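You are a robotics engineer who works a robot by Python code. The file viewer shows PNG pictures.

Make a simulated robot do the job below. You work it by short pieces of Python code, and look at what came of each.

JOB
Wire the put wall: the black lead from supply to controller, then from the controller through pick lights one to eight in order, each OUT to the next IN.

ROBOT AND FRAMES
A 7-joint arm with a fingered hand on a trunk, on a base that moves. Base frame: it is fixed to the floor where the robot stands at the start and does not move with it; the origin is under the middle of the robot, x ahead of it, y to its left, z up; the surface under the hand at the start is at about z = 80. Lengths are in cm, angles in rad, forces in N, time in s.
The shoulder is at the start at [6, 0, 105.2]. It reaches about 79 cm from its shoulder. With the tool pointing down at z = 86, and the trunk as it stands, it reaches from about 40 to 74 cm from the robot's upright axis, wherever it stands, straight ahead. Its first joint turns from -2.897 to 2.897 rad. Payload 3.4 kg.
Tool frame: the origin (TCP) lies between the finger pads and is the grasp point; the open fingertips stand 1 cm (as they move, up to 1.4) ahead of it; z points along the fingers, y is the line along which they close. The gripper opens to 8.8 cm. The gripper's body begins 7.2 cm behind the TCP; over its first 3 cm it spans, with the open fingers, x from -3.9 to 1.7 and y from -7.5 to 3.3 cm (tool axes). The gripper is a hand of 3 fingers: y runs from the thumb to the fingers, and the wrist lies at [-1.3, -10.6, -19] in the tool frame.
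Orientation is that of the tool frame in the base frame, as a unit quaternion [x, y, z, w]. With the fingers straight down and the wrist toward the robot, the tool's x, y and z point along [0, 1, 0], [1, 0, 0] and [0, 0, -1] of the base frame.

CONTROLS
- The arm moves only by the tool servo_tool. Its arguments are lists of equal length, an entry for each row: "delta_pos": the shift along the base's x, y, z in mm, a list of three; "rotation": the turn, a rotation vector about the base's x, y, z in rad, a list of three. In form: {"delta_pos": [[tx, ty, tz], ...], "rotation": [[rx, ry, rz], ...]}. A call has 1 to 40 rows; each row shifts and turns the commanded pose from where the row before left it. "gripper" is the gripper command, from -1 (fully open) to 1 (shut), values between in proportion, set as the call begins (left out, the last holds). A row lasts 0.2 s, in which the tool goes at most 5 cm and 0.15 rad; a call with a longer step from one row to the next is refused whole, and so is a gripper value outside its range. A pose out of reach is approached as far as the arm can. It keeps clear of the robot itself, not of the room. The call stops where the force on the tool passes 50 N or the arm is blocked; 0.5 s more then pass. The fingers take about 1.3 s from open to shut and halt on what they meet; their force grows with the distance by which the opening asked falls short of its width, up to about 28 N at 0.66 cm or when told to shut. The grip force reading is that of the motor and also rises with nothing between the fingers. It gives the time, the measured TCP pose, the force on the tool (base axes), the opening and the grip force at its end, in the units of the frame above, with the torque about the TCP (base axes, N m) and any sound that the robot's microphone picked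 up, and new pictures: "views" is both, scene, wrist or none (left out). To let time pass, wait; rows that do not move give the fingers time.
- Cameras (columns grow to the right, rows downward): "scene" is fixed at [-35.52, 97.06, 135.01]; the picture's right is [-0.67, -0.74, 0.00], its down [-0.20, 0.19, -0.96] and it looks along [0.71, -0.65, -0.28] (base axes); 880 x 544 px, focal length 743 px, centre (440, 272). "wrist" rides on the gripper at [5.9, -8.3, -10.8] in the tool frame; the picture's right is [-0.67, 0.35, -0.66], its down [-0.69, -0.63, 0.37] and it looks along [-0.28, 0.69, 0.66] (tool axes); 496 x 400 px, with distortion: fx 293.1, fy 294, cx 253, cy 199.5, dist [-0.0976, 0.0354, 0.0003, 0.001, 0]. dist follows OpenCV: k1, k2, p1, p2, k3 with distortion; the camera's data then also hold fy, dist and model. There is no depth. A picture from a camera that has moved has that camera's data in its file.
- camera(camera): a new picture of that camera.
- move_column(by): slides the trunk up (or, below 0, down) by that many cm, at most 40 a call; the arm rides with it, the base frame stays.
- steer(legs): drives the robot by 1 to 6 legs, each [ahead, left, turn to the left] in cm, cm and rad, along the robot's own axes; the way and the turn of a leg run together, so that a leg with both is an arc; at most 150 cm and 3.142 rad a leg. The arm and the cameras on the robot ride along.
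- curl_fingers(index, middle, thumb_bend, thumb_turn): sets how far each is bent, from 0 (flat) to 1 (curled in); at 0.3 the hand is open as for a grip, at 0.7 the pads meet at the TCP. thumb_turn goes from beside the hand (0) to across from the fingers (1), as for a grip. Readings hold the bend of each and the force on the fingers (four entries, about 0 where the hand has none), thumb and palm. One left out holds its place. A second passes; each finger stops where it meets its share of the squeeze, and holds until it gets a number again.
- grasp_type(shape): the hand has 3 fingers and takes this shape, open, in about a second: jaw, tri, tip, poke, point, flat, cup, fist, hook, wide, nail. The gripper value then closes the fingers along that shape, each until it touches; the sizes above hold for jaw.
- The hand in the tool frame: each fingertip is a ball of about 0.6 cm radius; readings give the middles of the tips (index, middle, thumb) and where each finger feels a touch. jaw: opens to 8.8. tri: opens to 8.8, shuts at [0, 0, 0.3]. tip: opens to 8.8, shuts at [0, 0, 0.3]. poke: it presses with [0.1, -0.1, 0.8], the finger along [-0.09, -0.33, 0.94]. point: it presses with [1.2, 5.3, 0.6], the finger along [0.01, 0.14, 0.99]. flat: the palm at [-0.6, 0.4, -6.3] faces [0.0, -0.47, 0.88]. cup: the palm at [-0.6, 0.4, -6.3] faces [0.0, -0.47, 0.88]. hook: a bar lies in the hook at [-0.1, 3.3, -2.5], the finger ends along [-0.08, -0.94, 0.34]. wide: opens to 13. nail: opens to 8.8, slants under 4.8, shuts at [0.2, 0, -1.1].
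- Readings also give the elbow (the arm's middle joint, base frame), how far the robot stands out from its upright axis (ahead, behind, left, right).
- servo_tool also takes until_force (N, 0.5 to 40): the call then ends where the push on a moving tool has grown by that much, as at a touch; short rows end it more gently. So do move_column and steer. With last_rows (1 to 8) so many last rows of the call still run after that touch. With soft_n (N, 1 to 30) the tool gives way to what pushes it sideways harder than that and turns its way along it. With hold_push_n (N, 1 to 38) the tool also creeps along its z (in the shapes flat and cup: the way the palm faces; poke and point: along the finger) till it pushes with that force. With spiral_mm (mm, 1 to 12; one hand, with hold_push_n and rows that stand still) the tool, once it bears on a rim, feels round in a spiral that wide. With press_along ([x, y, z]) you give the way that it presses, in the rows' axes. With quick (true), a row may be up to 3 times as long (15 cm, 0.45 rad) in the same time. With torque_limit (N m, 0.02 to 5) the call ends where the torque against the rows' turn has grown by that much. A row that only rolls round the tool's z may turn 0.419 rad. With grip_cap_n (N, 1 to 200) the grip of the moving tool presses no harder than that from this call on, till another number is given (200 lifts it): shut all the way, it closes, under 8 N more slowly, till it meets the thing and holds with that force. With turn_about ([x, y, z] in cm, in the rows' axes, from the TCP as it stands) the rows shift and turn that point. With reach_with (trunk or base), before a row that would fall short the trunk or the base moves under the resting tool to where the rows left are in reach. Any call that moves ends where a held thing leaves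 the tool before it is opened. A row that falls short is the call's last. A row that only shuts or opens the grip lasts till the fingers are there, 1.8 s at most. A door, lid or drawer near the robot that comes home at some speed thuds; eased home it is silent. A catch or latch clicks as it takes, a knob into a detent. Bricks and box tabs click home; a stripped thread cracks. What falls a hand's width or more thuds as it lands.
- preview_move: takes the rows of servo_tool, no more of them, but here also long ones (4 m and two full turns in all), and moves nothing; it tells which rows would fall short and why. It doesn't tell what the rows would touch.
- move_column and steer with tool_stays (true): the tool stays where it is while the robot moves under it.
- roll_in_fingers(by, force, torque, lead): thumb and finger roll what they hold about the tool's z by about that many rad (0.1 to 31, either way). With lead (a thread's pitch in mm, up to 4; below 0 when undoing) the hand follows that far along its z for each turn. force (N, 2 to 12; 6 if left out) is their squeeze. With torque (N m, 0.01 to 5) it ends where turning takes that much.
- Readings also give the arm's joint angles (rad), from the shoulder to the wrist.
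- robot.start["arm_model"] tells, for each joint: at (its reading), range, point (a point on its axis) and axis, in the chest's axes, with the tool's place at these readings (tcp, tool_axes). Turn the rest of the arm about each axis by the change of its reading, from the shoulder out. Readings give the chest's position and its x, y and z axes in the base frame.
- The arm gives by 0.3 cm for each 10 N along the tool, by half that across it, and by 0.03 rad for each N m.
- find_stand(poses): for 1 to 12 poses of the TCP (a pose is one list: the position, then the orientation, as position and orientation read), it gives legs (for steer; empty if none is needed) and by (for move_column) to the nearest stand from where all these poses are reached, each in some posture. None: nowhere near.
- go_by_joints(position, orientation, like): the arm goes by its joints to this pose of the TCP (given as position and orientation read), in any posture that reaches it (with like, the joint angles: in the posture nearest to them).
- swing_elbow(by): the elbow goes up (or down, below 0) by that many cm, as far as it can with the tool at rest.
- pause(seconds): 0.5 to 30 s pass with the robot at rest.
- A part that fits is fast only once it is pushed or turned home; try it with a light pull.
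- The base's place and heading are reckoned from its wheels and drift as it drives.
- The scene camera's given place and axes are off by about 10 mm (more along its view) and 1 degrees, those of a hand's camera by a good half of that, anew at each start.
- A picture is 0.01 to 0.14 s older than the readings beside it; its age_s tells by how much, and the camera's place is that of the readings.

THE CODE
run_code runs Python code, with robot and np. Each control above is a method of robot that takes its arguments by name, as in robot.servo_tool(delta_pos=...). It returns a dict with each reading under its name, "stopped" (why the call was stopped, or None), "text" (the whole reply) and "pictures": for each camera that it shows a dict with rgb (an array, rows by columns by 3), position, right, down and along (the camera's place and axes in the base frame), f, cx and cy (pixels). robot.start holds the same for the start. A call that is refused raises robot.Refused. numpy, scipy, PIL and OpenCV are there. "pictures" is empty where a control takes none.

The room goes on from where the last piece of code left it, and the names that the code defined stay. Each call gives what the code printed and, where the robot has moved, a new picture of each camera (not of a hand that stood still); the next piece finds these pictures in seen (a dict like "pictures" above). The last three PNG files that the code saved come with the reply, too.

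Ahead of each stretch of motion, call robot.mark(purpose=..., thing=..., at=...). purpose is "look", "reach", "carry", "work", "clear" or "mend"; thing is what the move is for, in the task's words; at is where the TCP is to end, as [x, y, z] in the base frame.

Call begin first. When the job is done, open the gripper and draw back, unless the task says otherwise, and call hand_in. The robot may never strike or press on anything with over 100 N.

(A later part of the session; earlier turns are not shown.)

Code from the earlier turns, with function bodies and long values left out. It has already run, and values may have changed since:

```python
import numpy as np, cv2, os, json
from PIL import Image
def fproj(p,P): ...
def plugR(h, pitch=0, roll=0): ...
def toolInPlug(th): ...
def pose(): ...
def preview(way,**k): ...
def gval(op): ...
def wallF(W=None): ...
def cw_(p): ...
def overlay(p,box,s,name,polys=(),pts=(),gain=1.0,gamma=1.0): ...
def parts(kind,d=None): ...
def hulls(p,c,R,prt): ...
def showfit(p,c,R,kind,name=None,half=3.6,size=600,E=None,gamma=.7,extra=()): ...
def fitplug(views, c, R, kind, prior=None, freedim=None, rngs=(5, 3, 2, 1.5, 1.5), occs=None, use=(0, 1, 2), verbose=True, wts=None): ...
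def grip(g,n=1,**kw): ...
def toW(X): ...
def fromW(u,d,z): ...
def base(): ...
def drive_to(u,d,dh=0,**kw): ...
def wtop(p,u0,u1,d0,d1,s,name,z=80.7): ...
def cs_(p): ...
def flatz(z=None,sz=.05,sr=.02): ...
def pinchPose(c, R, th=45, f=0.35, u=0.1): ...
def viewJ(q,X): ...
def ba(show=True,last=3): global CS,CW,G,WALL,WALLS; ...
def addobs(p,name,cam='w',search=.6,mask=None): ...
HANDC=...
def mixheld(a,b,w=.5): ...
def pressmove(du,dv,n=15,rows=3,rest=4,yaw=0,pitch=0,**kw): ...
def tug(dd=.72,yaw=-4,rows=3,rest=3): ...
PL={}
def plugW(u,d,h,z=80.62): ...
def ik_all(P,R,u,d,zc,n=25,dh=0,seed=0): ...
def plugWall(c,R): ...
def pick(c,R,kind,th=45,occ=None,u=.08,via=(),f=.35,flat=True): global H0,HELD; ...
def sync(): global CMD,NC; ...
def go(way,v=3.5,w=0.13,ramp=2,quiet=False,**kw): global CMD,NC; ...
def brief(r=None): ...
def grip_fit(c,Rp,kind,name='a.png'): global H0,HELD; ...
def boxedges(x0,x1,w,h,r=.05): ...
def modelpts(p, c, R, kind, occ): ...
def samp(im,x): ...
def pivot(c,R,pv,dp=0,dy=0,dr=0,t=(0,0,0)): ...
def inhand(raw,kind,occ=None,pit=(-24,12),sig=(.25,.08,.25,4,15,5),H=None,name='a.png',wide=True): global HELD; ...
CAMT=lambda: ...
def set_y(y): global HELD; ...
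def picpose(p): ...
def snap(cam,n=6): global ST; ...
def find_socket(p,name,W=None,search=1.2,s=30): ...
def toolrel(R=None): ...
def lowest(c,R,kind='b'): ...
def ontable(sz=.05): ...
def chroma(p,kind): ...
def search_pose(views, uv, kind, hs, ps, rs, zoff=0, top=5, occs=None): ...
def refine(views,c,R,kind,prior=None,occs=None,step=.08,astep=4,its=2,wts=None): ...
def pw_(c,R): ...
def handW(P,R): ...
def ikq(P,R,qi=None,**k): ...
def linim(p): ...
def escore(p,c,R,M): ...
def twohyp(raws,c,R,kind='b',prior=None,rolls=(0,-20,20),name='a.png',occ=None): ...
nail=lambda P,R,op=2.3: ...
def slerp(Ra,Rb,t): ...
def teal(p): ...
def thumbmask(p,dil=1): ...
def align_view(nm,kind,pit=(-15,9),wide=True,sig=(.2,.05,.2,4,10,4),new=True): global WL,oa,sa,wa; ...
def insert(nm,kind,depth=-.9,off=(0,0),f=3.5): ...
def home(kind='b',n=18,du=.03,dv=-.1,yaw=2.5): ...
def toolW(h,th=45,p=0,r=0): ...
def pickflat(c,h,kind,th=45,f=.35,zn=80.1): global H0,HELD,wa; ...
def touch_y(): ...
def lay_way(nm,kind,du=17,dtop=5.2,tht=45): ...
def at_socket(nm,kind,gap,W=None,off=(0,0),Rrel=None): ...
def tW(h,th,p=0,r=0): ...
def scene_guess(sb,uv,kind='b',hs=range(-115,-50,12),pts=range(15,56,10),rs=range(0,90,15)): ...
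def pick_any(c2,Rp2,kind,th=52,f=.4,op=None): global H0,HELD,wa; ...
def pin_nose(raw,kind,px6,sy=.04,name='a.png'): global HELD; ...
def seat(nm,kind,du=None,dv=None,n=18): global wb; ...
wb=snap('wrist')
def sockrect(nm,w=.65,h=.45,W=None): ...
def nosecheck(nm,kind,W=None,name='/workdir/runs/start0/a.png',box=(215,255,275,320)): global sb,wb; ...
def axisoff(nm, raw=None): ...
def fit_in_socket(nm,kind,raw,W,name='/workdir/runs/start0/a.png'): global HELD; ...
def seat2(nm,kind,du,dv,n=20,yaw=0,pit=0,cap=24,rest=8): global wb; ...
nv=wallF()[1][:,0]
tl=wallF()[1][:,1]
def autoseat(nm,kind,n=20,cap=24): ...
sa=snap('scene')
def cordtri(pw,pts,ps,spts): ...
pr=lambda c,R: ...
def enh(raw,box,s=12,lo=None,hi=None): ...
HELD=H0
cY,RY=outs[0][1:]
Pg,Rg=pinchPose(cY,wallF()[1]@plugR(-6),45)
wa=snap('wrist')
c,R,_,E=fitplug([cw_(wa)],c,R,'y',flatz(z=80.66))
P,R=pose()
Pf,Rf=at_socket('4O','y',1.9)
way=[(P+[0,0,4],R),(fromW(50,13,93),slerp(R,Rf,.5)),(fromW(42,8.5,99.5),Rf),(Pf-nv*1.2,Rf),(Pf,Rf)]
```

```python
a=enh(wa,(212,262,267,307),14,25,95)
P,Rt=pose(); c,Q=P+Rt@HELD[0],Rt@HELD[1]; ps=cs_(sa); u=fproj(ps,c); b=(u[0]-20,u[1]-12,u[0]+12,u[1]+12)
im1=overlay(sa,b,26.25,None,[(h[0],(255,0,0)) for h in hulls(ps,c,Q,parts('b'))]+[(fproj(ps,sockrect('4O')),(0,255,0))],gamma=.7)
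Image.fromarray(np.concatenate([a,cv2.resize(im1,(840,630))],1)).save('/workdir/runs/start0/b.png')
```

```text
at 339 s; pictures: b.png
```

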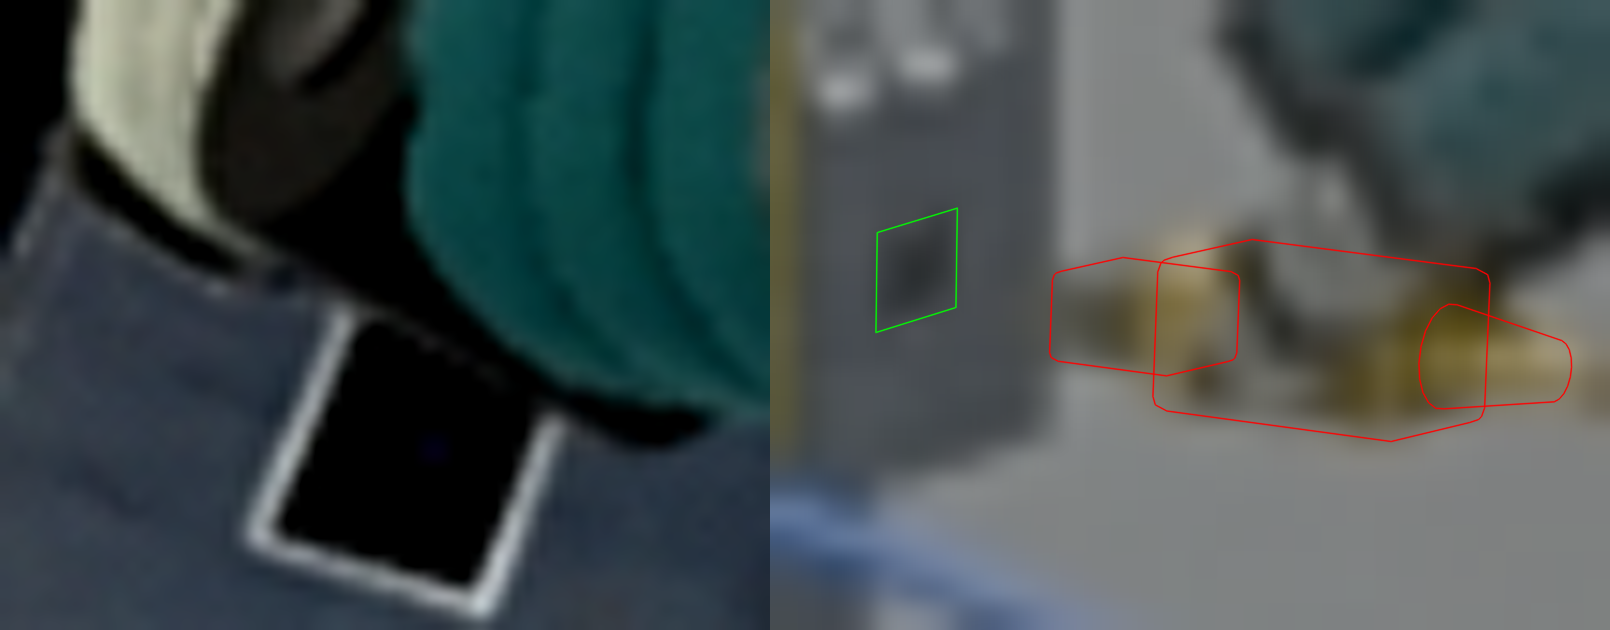

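```python
o=insert('4O','y',off=(0,0)); nosecheck('4O','y')
```

```text
t 340.7 pos [78.31, -25.76, 100.59] F [0.8, 1.5, 0.8] open 0.82 ff [14.2, 0.0, 13.6] q [ 0.16  0.98 -0.64  1.08 -1.59 -1.35  0.27] elb z 122.26 STOP stopped in row 7: the force on the tool changed by as much as was aske  [[0.11, 0.52, 0.37], None, [0.21, -1.12, 0.21]]
   err [-0.83 -0.11 -0.01] [ 0.15 -0.11  0.44]
tip [38.41 -0.05 -0.1 ] F [-1.32  0.8  -1.07]
tip [38.31  0.01 -0.22] hpr [ 0.29 -0.2   0.04]
at 341 s; pictures: scene, wrist, a.png
```

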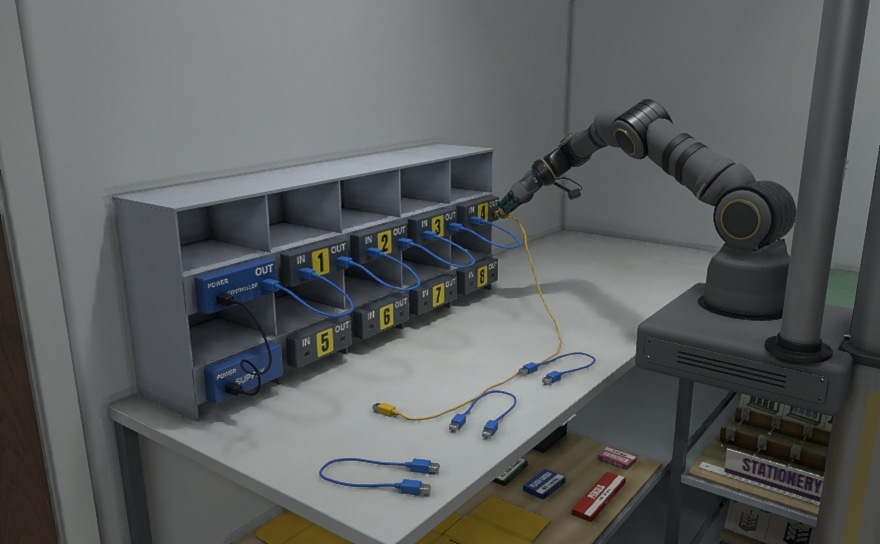

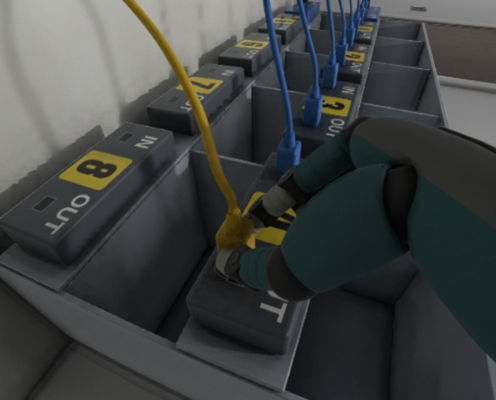

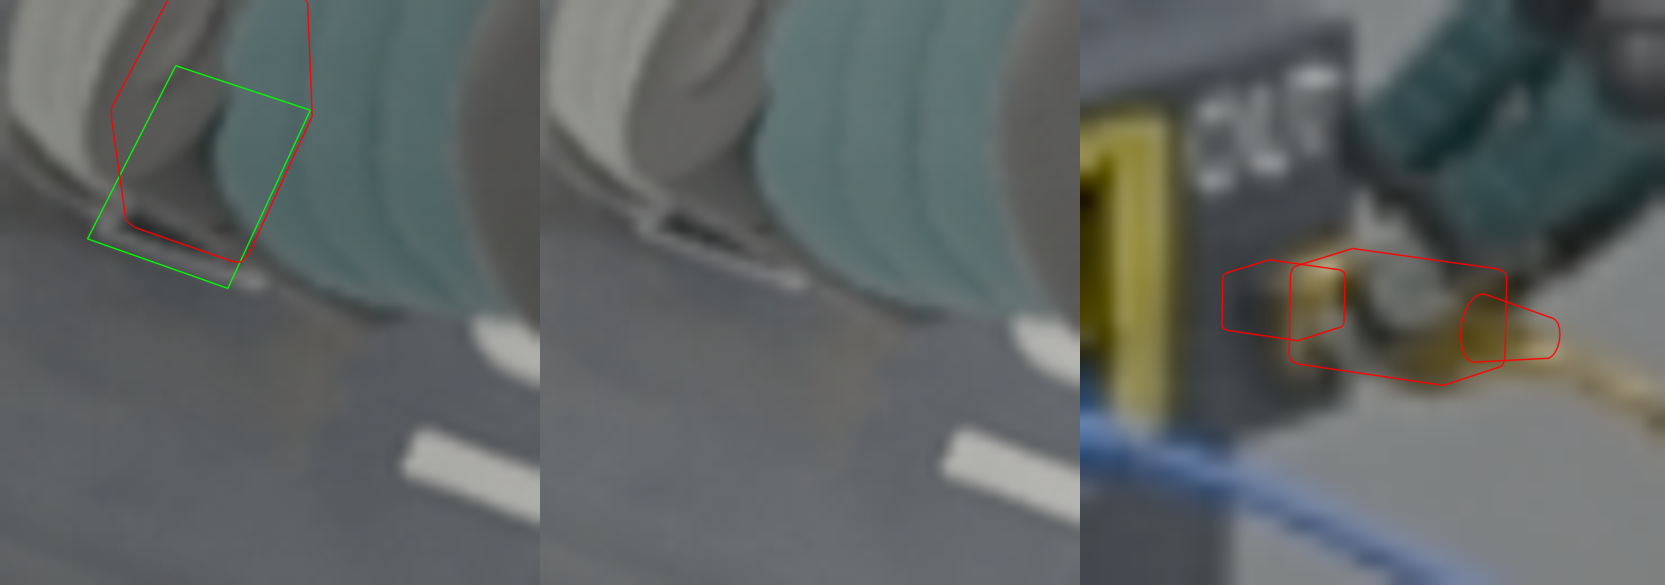

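```python
W3=axisoff('4O'); c,Q=fit_in_socket('4O','y',wb,W3)
```

```text
drop 6O 5.0
tmp 7I 7O 8I 8O 6tl 6tr 6bl 6br 8tl 8tr 8bl 8br
local shift u,v,d [-0.11  0.02 -0.02]
pinch mid u,v,d [-0.08  0.06  2.4 ] mid [ 0.16 -0.3   0.29]
0.644 hpr [-2.32 -1.47  1.29] depth 0.11
0.643 hpr [-3.3  -2.14  1.76] depth 0.18
0.628 hpr [-5.41 -2.87  2.12] depth 0.26
at 341 s; pictures: a.png
```

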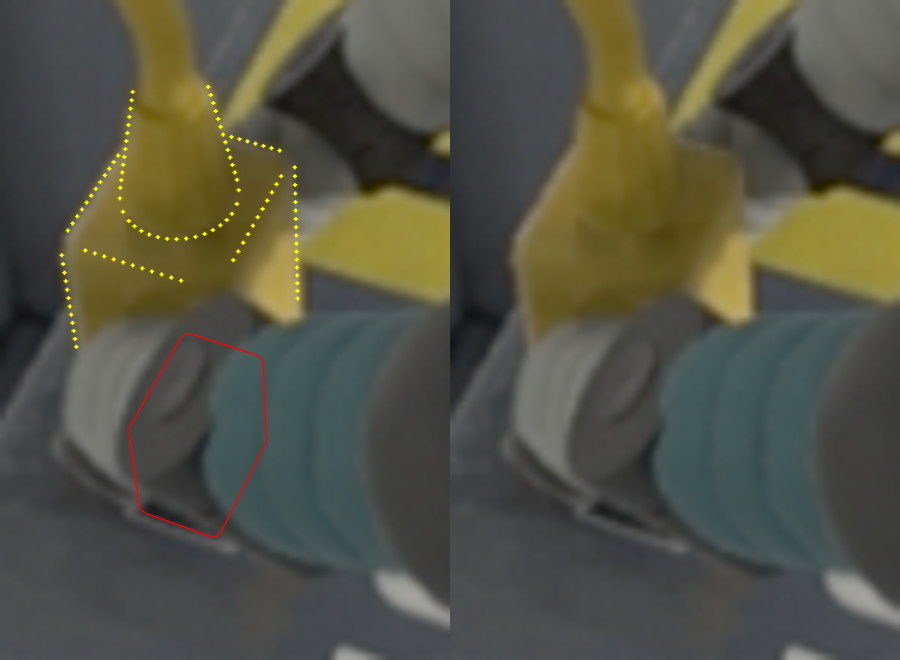

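```python
ok=seat2('4O','y',.06,.02,20,yaw=3)
```

```text
t 343.5 pos [79.53, -25.71, 100.77] F [-14.14, -0.66, -0.08] open 0.72 ff [26.4, 0.1, 24.8] q [ 0.22  1.08 -0.63  0.87 -1.6  -1.4   0.36] elb z 119.8  HEARD snap [[0.13, 0.56, 0.39], None, [0.3, -0.99, 0.18]]
tip [38.57  0.12 -1.22] F [-2.07 -0.08 14.  ] end 17.21169814500218
t 344.7 pos [79.18, -25.65, 100.77] F [2.96, 0.13, 0.2] open 0.6 ff [22.4, 0.1, 22.8] q [ 0.18  1.02 -0.64  1.   -1.59 -1.36  0.3 ] elb z 121.65   [[0.05, 0.64, 0.45], None, [0.16, -0.97, 0.21]]
pull [ 0.44  0.2  -2.93]
at 345 s; pictures: scene, wrist
```

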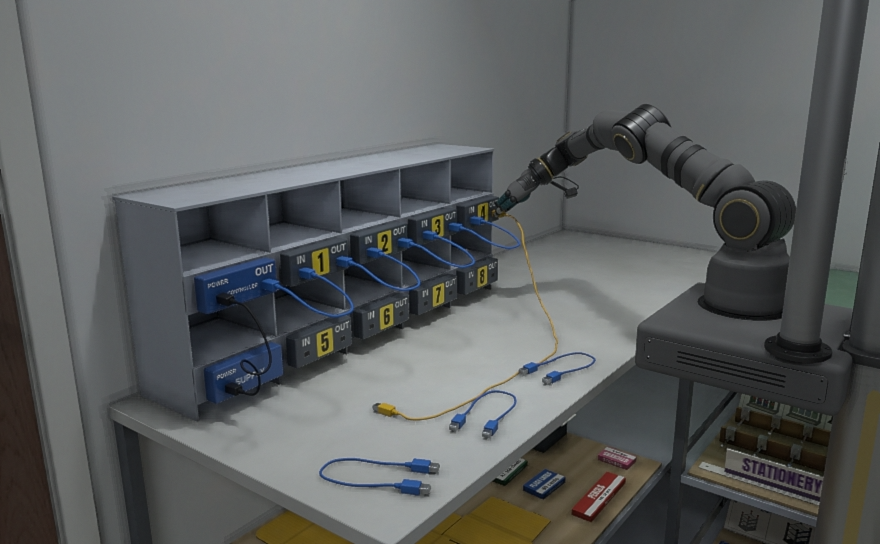

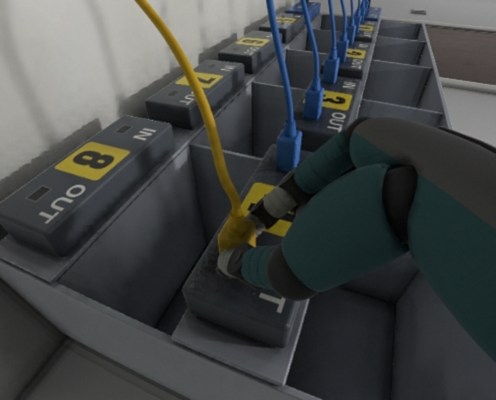

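```python
sb=snap('scene'); ps=cs_(sb); NOW={}
for k in ['Y1','C1','C2','E1','E2','G1','G2']:
    kk='y' if k[0]=='Y' else 'b'
    c,R=plugW(*PL[k],80.66); s,c,R=refine([ps],c,R,kk,flatz(z=80.66)); print(k,round(s,2),pw_(c,R)); NOW[k]=(c,R)
Hstd=(np.array([-.3,0,.6]),toolInPlug(45).T); Hk=HELD; HELD=Hstd
T={k:pinchPose(*plugW(*PL[k],80.66),45) for k in ['Y1','C1','C2','E1','E2','G1','G2']}
for k in ['5I','5O','6I','6O','7I','7O','8I']: T[k]=at_socket(k,'b',-1.2)
HELD=Hk
for k,(P_,R_) in T.items():
    row=[]
    for ub in (-19,-14,-8,0,8,16,22):
        o_=ik_all(P_,R_,ub,67.3,110.2,n=10); o_=[x for x in o_ if x[1]>100]
        row.append('%5.2f'%o_[0][0] if o_ else '  -  ')
    print(k,' '.join(row))
```

```text
Y1 0.88 uvd [-22.76  19.39] z 80.66 hpr [-0.66  0.69  0.11]
C1 0.95 uvd [-32.86  34.69] z 80.67 hpr [-155.69    0.39    0.22]
C2 0.92 uvd [-37.74  36.91] z 80.66 hpr [-155.39    0.24    0.34]
E1 0.9 uvd [-17.84  36.37] z 80.65 hpr [103.29   0.09  -0.18]
E2 0.91 uvd [-18.99  31.11] z 80.66 hpr [100.57  -0.44   0.17]
G1 0.92 uvd [ 4.47 35.08] z 80.67 hpr [82.41 -0.48  0.33]
G2 0.93 uvd [ 5.01 29.82] z 80.66 hpr [78.93  0.42 -0.13]
Y1  0.42  0.39  0.39  0.47  0.63  0.86  0.98
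C1  0.59  0.44  0.22   -     -     -     -  
C2  0.48  0.32  0.01   -     -     -     -  
E1  0.60  0.64  0.67  0.63  0.57  0.50  0.50
E2  0.46  0.51  0.54  0.55  0.45  0.40  0.38
G1  0.20  0.34  0.48  0.62  0.68  0.60  0.60
G2   -    0.16  0.33  0.48  0.60  0.58  0.63
5I  1.02  0.98  0.99  0.98  0.91  0.74   -  
5O  0.95  0.99  1.02  0.99  0.98  0.92  0.82
6I  0.80  0.90  0.98  1.02  0.99  0.98  0.94
6O   -    0.66  0.85  0.97  1.02  0.99  0.99
7I   -     -    0.43  0.85  0.97  1.02  0.99
7O   -     -     -     -    0.82  0.96  1.01
8I   -     -     -     -     -    0.82  0.93
at 345 s; pictures: none, as the robot has not moved
```

```python
P,R=pose(); Rt=toolW(0,45)
robot.mark(purpose='clear',thing='plug in 4 OUT',at=fromW(24,21,105).tolist())
grip(gval(3.3),grip_cap_n=15); sync(); P,R=pose()
way=[(P-R[:,2]*3.2,R),(fromW(35,12,107),Rt),(fromW(24,21,105),Rt)]
o=go(way,v=3.3,ramp=2.5)
robot.mark(purpose='reach',thing='yellow lead, left plug',at=T['Y1'][0].tolist())
o=drive_to(-16,67.6); sync()
wa=snap('wrist'); oa=addobs(wa,'wdrive',search=1.6,mask=HANDC); ba(last=1); print(toW(np.r_[base()[:2],0]),toW(pose()[0]))
```

```text
t 346.1 pos [79.05, -25.72, 100.71] F [1.35, 0.14, 0.01] open 3.32 ff [0.1, 0.0, 0.1] q [ 0.18  1.02 -0.64  1.01 -1.59 -1.36  0.3 ] elb z 121.52   
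t 348.8 pos [57.46, -15.55, 104.98] F [-0.3, -1.1, -0.1] open 3.36 ff [0.1, 0.1, 0.1] q [-0.33  0.02 -0.74  2.23 -1.88 -0.96  0.07] elb z 135.98   
   err [-0.07 -0.1  -0.02] [ 0.07 -0.14 -0.13]
leg [-0.59 39.14] 0.006551139056720612
t 351.1 pos [49.14, 22.68, 105.02] F [0.0, 0.5, -1.2] open 3.36 ff [0.0, 0.1, 0.0] q [-0.33  0.02 -0.74  2.23 -1.88 -0.97  0.07] elb z 136.16   
[4.14, 14.68, 0.204] [-15.84  67.6    0.  ] [47.6, 27.8, 25.9, 26.9]
wdrive 5I 5O 1tl 1tr 1bl 1br 5tl 5tr 5bl 5br
CW [-0.01  0.71  0.35] [-0.21  0.43 -0.21] WALL [ 73.45  11.41 100.25] 11.18
  wdrive 10 mean [0.27 0.25] chi 0.49
[-16.65  67.36   0.  ] [-15.7   21.61 104.95]
at 351 s; pictures: scene, wrist
```

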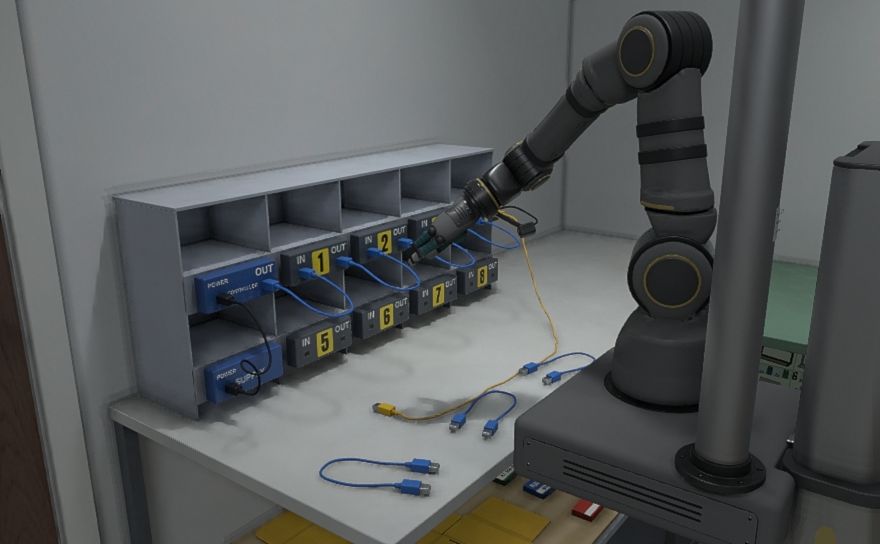

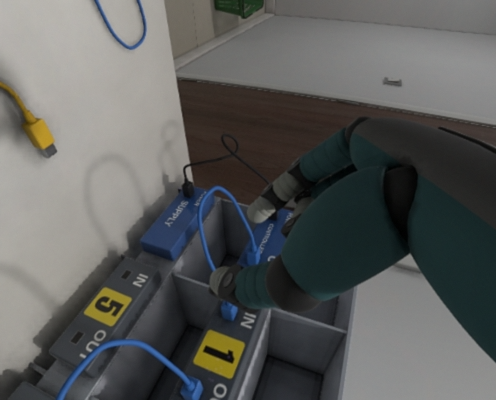

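```python
nv=wallF()[1][:,0]; tl=wallF()[1][:,1]
c,R=plugW(-22.65,19.4,1,80.66); s,c,R=refine([cw_(wa)],c,R,'y',flatz(z=80.66)); print(s,pw_(c,R))
Pg,Rg=pinchPose(*plugW(-22.65,19.4,1,80.66),45)
way=[(fromW(-20.5,21.8,93),Rg),(Pg+[0,0,3]-Rg[:,2]*.8,Rg)]
o=preview(way+[(Pg,Rg)],v=3.3,ramp=2.5)
if 'every row' in o['text']:
    o=go(way,v=3.3,ramp=2.5)
    wa=snap('wrist')
    c,R=plugW(-22.65,19.4,1,80.66)
    s,c,R=max((refine([cw_(wa)],c+a*nv+b*tl,R,'y',flatz(z=80.66),its=1) for a in(-.4,0,.4) for b in(-.4,0,.4)),key=lambda x:x[0])
    c,R,_,E=fitplug([cw_(wa)],c,R,'y',flatz(z=80.66)); print(pw_(c,R))
    showfit(cw_(wa),c,R,'y','/workdir/runs/start0/a.png',E=E[0])
```

```text
0.8077151127944858 uvd [-22.66  19.43] z 80.65 hpr [ 1.58 -0.04  0.28]
11 rows; every row is in reach
fingertips at the last pose, as now bent (base frame): [[49.3, 31.9, 80.8], [47.4, 28.7, 84.3], [50.2, 27.3, 80.9]]
t 353.5 pos [49.11, 29.43, 84.47] F [-0.7, 0.0, 0.0] open 3.36 ff [0.0, 0.0, 0.0] q [-0.3   0.75 -0.46  2.23 -1.05 -1.1  -0.63] elb z 127.2   
   err [ 0.2  -0.19 -0.08] [ 0.08  0.08 -0.09]
plug [49.93 29.74 80.55] h,p,r [13.64  0.4  -0.81] n [104] med [np.float64(0.14)] sd [0.03 0.04 0.03] [0.57 0.23 0.29] 
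uvd [-22.54  19.52] z 80.55 hpr [ 2.46  0.4  -0.81]
at 354 s; pictures: scene, wrist, a.png
```

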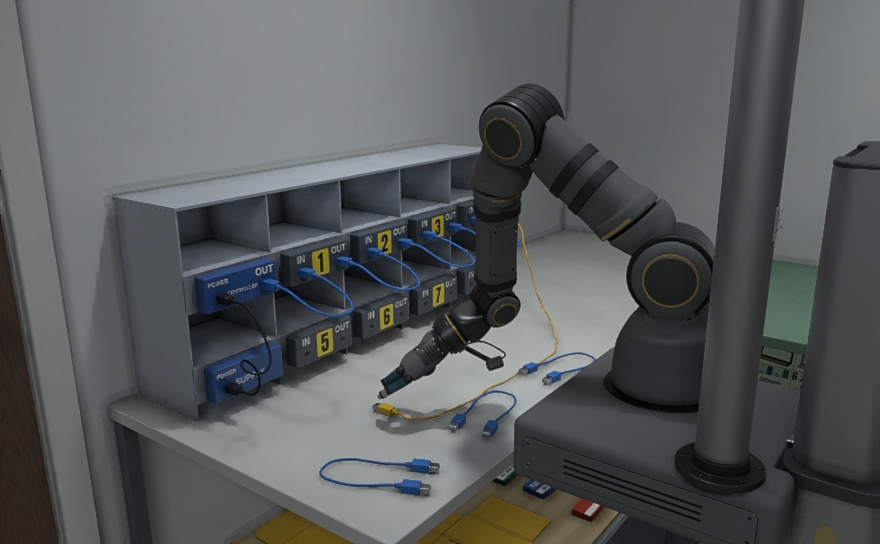

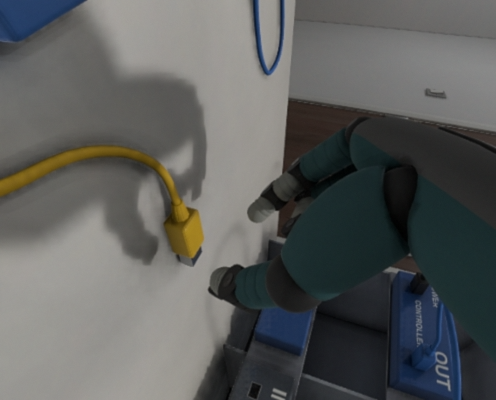

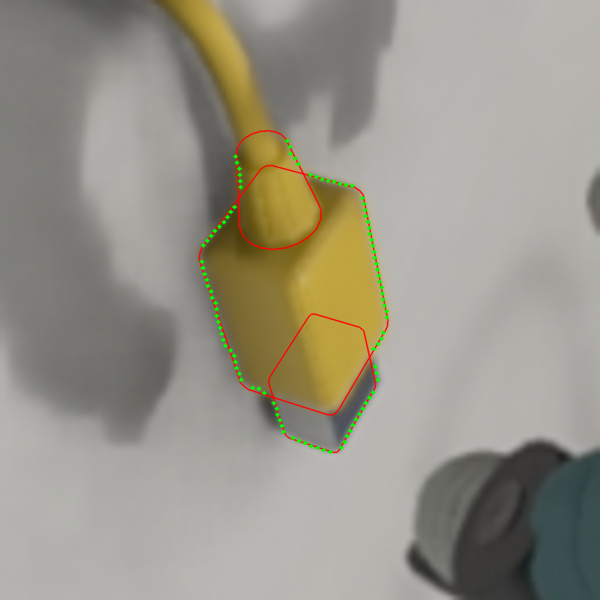

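```python
c=fromW(-22.58,19.5,80.64)
o=pickflat(c,2.3,'y',f=.4)
set_y(touch_y())
P,R=pose(); Pf,Rf=at_socket('5I','y',1.9)
way=[(P+[0,0,3]+nv*1.5,R),(Pf-nv*8+[0,0,-.6],Rf),(Pf-nv*1.5,Rf),(Pf,Rf)]
o=preview(way+[at_socket('5I','y',-1.5)],v=2.4,ramp=3); handW(Pf,Rf)
```

```text
t 355.3 pos [49.45, 29.6, 81.01] F [0.1, 0.5, -0.7] open 3.36 ff [0.1, 0.1, 0.0] q [-0.26  0.89 -0.41  2.15 -1.   -1.14 -0.68] elb z 123.9   
   err [ 0.12 -0.03 -0.02] [ 0.09  0.04 -0.51]
t 357.1 pos [49.45, 29.59, 81.01] F [-0.05, 0.2, 0.17] open 1.1 ff [13.3, 0.1, 13.3] q [-0.26  0.89 -0.41  2.15 -1.   -1.14 -0.68] elb z 123.9   [[0.11, 0.63, 0.32], None, [0.04, -0.98, 0.22]]
inhand 0.73 [ 0.21 -0.02  0.06 -2.51 -0.44 -0.92] alt pitch [-0.49 -0.45 -0.49] | rel wall hpr [-0.21 -0.44 -0.92] tip uvd [-22.35 -19.53  16.82] pinch in plug [-0.57  0.01  0.15]
HELD [-0.3  -0.06  0.81] [-1.99 -0.45 -0.92]
12 rows; every row is in reach
fingertips at the last pose, as now bent (base frame): [[67.6, 33.2, 85.3], [65.2, 31.3, 89.2], [68.1, 31.0, 85.4]]
{'index': [-24.0, 4.9, 85.4], 'thumb': [-19.4, 4.7, 85.3], 'knuckle': [-24.4, 9.3, 89.9], 'palm': [-19.4, 9.8, 91.9], 'flange': [-14.8, 13.2, 95.9], 'wrist': [-10.4, 17.0, 99.8], 'cam': [-11.6, 16.8, 89.6], 'thumbbase': [-16.9, 7.6, 88.3]}
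at 357 s; pictures: scene, wrist, a.png
```

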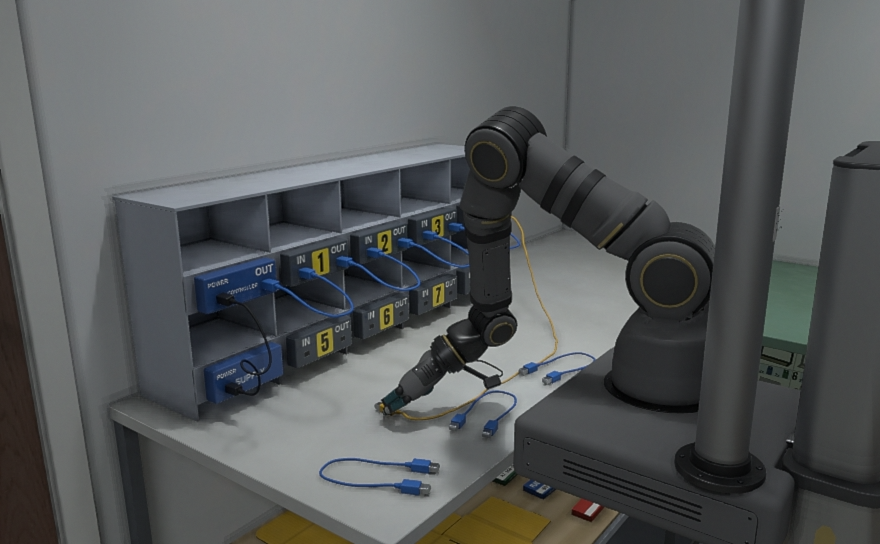

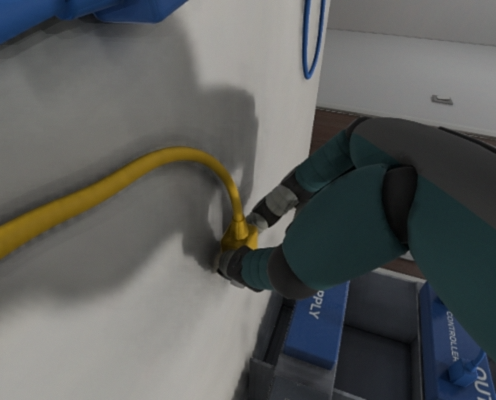

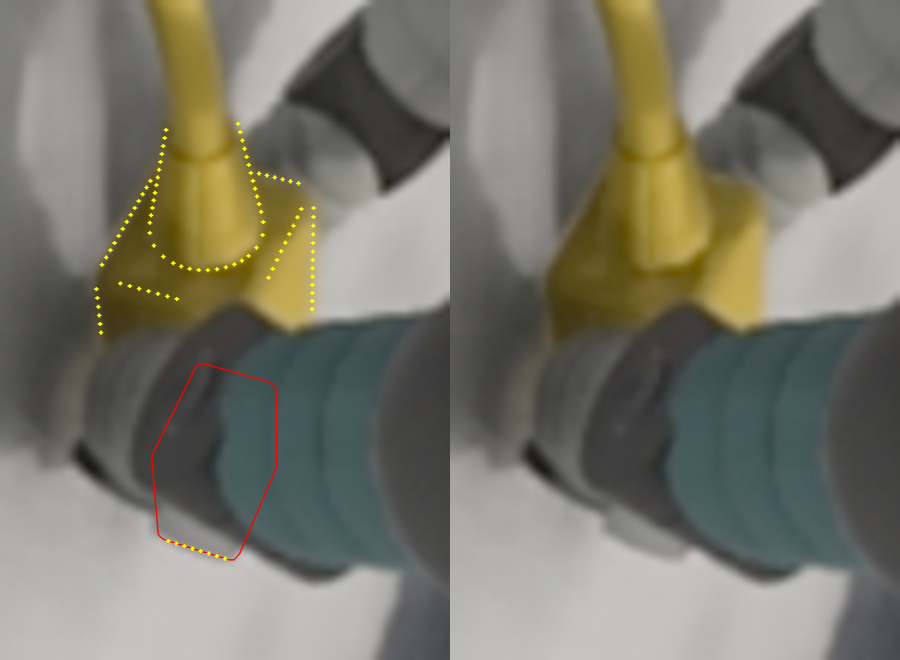

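```python
robot.mark(purpose='carry',thing='yellow lead, plug to 5 IN',at=Pf.tolist())
o=go(way,v=2.0,ramp=3)
if touch_y() is not None:
    set_y(touch_y()); align_view('5I','y',pit=(-9,9),sig=(.2,.05,.2,3,8,4))
```

```text
t 359.9 pos [64.39, 31.6, 85.69] F [0.6, 0.5, -0.1] open 1.1 ff [14.6, 0.0, 14.5] q [-0.2   1.03 -0.45  1.51 -1.28 -1.01 -0.13] elb z 121.01   [[0.09, 0.78, 0.37], None, [-0.03, -0.88, 0.2]]
   err [ 0.02 -0.08  0.12] [-0.13 -0.15  0.06]
w5I 5I
CW [-0.01  0.71  0.35] [-0.21  0.43 -0.21] WALL [ 73.44  11.43 100.25] 11.21
  w5I 1 mean [-0.07  0.29] chi 0.15
local shift u,v,d [-0.01 -0.    0.01]
inhand 0.68 [-0.13 -0.02 -0.01 -1.51  0.04  3.11] alt pitch [0.16 0.32 1.09] | rel wall hpr [-1.54 -0.17  2.97] tip uvd [-21.5 -15.1   1.9] pinch in plug [-0.45  0.    0.17]
at 360 s; pictures: scene, wrist, a.png
```

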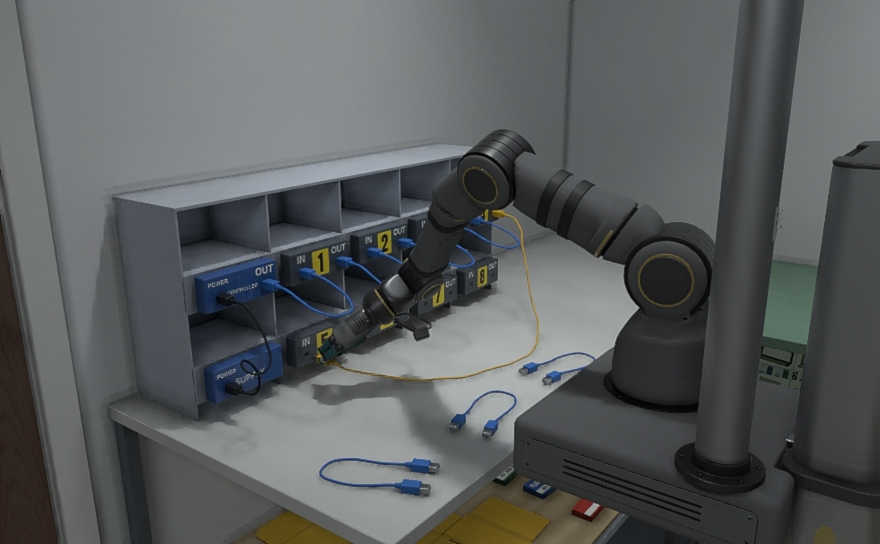

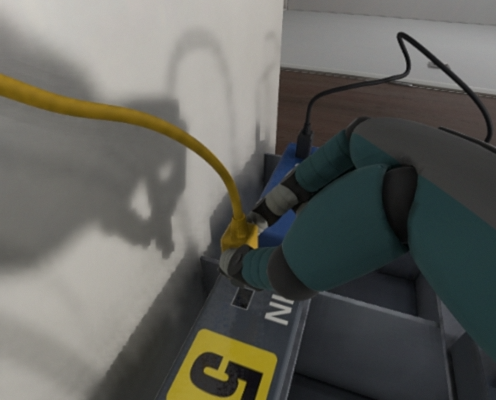

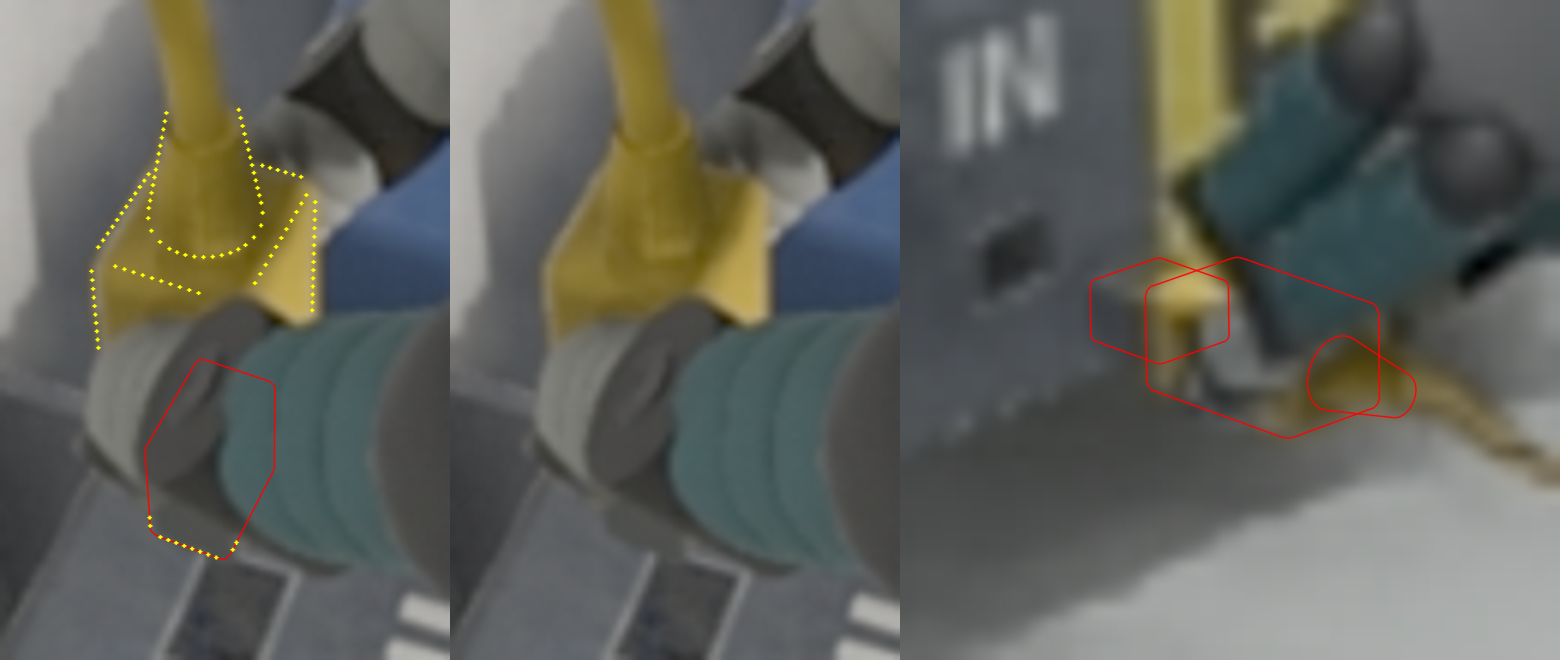

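```python
o=insert('5I','y',off=(.03,-.03)); nosecheck('5I','y')
```

```text
t 361.9 pos [66.77, 31.94, 85.65] F [2.1, 0.9, 0.0] open 1.06 ff [14.2, 0.1, 14.5] q [-0.19  1.1  -0.47  1.35 -1.36 -1.   -0.02] elb z 119.33 STOP stopped in row 7: the force on the tool changed by as much as was aske  [[0.14, 0.73, 0.28], None, [0.05, -0.89, 0.19]]
   err [-0.3  -0.17  0.05] [ 0.46  0.33 -0.  ]
tip [-21.37 -15.    -0.56] F [-0.47  0.   -2.23]
tip [-21.5  -15.13  -0.71] hpr [-0.01  0.19  0.48]
at 362 s; pictures: scene, wrist, a.png
```

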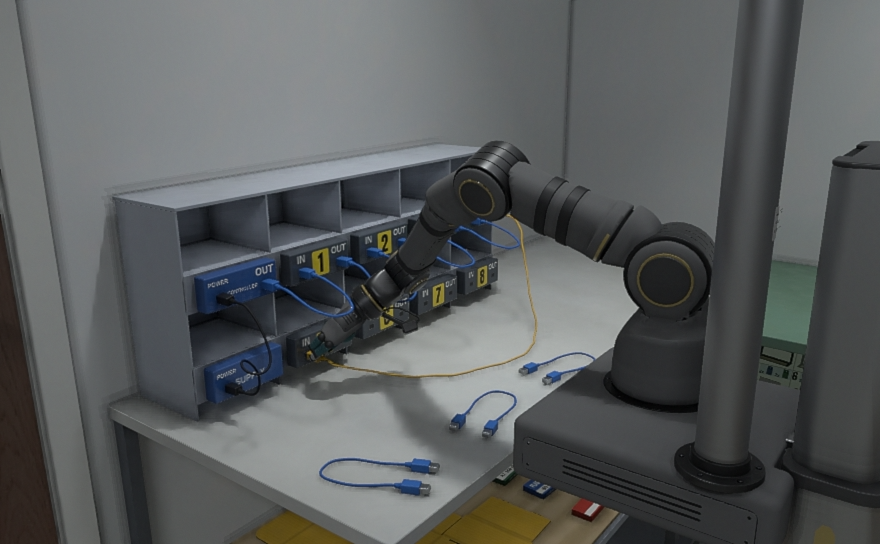

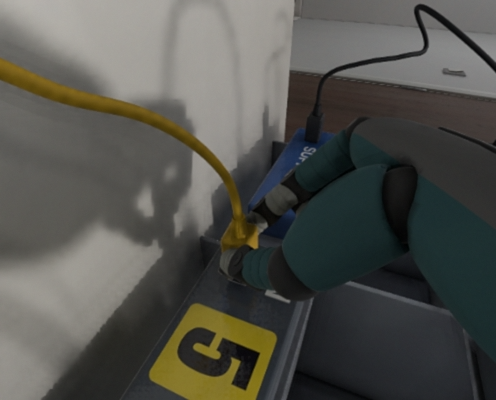

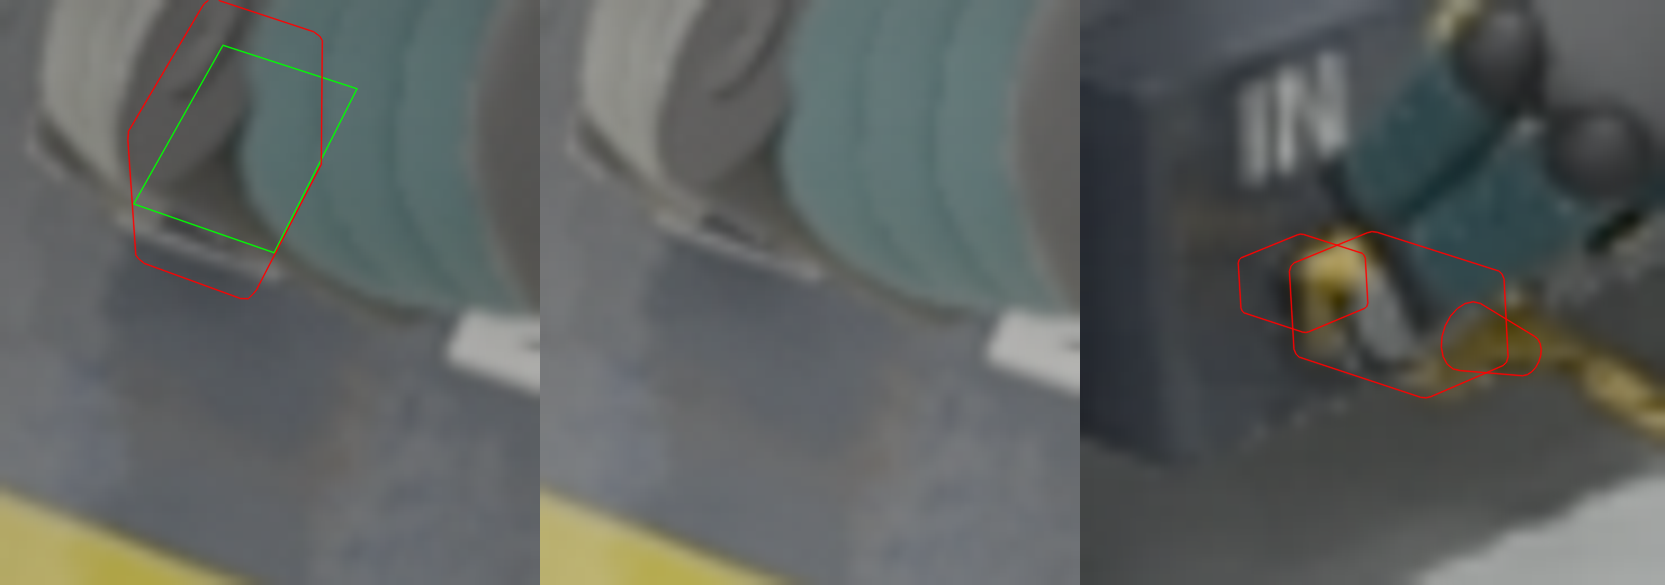

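```python
ok=seat2('5I','y',.03,-.03,20,yaw=2)
```

```text
t 364.4 pos [67.87, 32.06, 85.69] F [-15.39, -2.11, 1.76] open 0.83 ff [26.1, 0.1, 25.1] q [-0.17  1.16 -0.48  1.23 -1.41 -1.02  0.05] elb z 117.85  HEARD snap [[0.06, 0.71, 0.31], None, [0.31, -0.84, 0.24]]
tip [-21.39 -14.97  -1.66] F [-0.92  1.76 15.51] end 19.43812219405956
t 365.7 pos [67.37, 32.06, 85.68] F [2.43, 1.7, 0.3] open 0.75 ff [23.7, 0.1, 22.3] q [-0.18  1.12 -0.47  1.31 -1.37 -0.99 -0.  ] elb z 118.81   [[0.08, 0.75, 0.37], None, [0.05, -0.88, 0.17]]
pull [-1.2   0.3  -2.71]
at 366 s; pictures: scene, wrist
```

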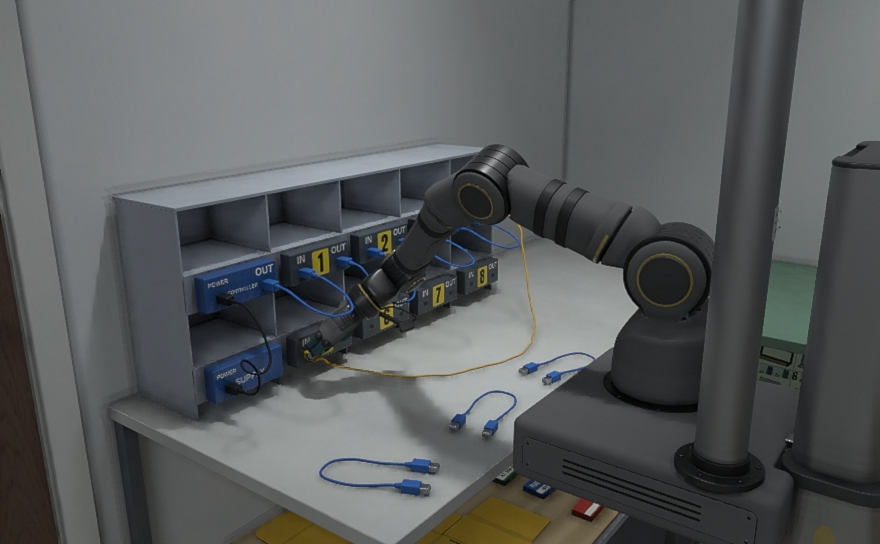

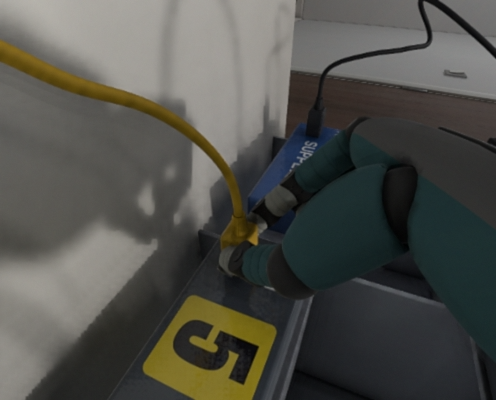

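```python
sb=snap('scene'); overlay(sb,(290,225,470,385),6,'/workdir/runs/start0/b.png',gamma=.65)
wtop(cs_(sb),-48,40,0,45,13,'/workdir/runs/start0/a.png',z=80.3)
```

```text
at 366 s; pictures: b.png, a.png
```

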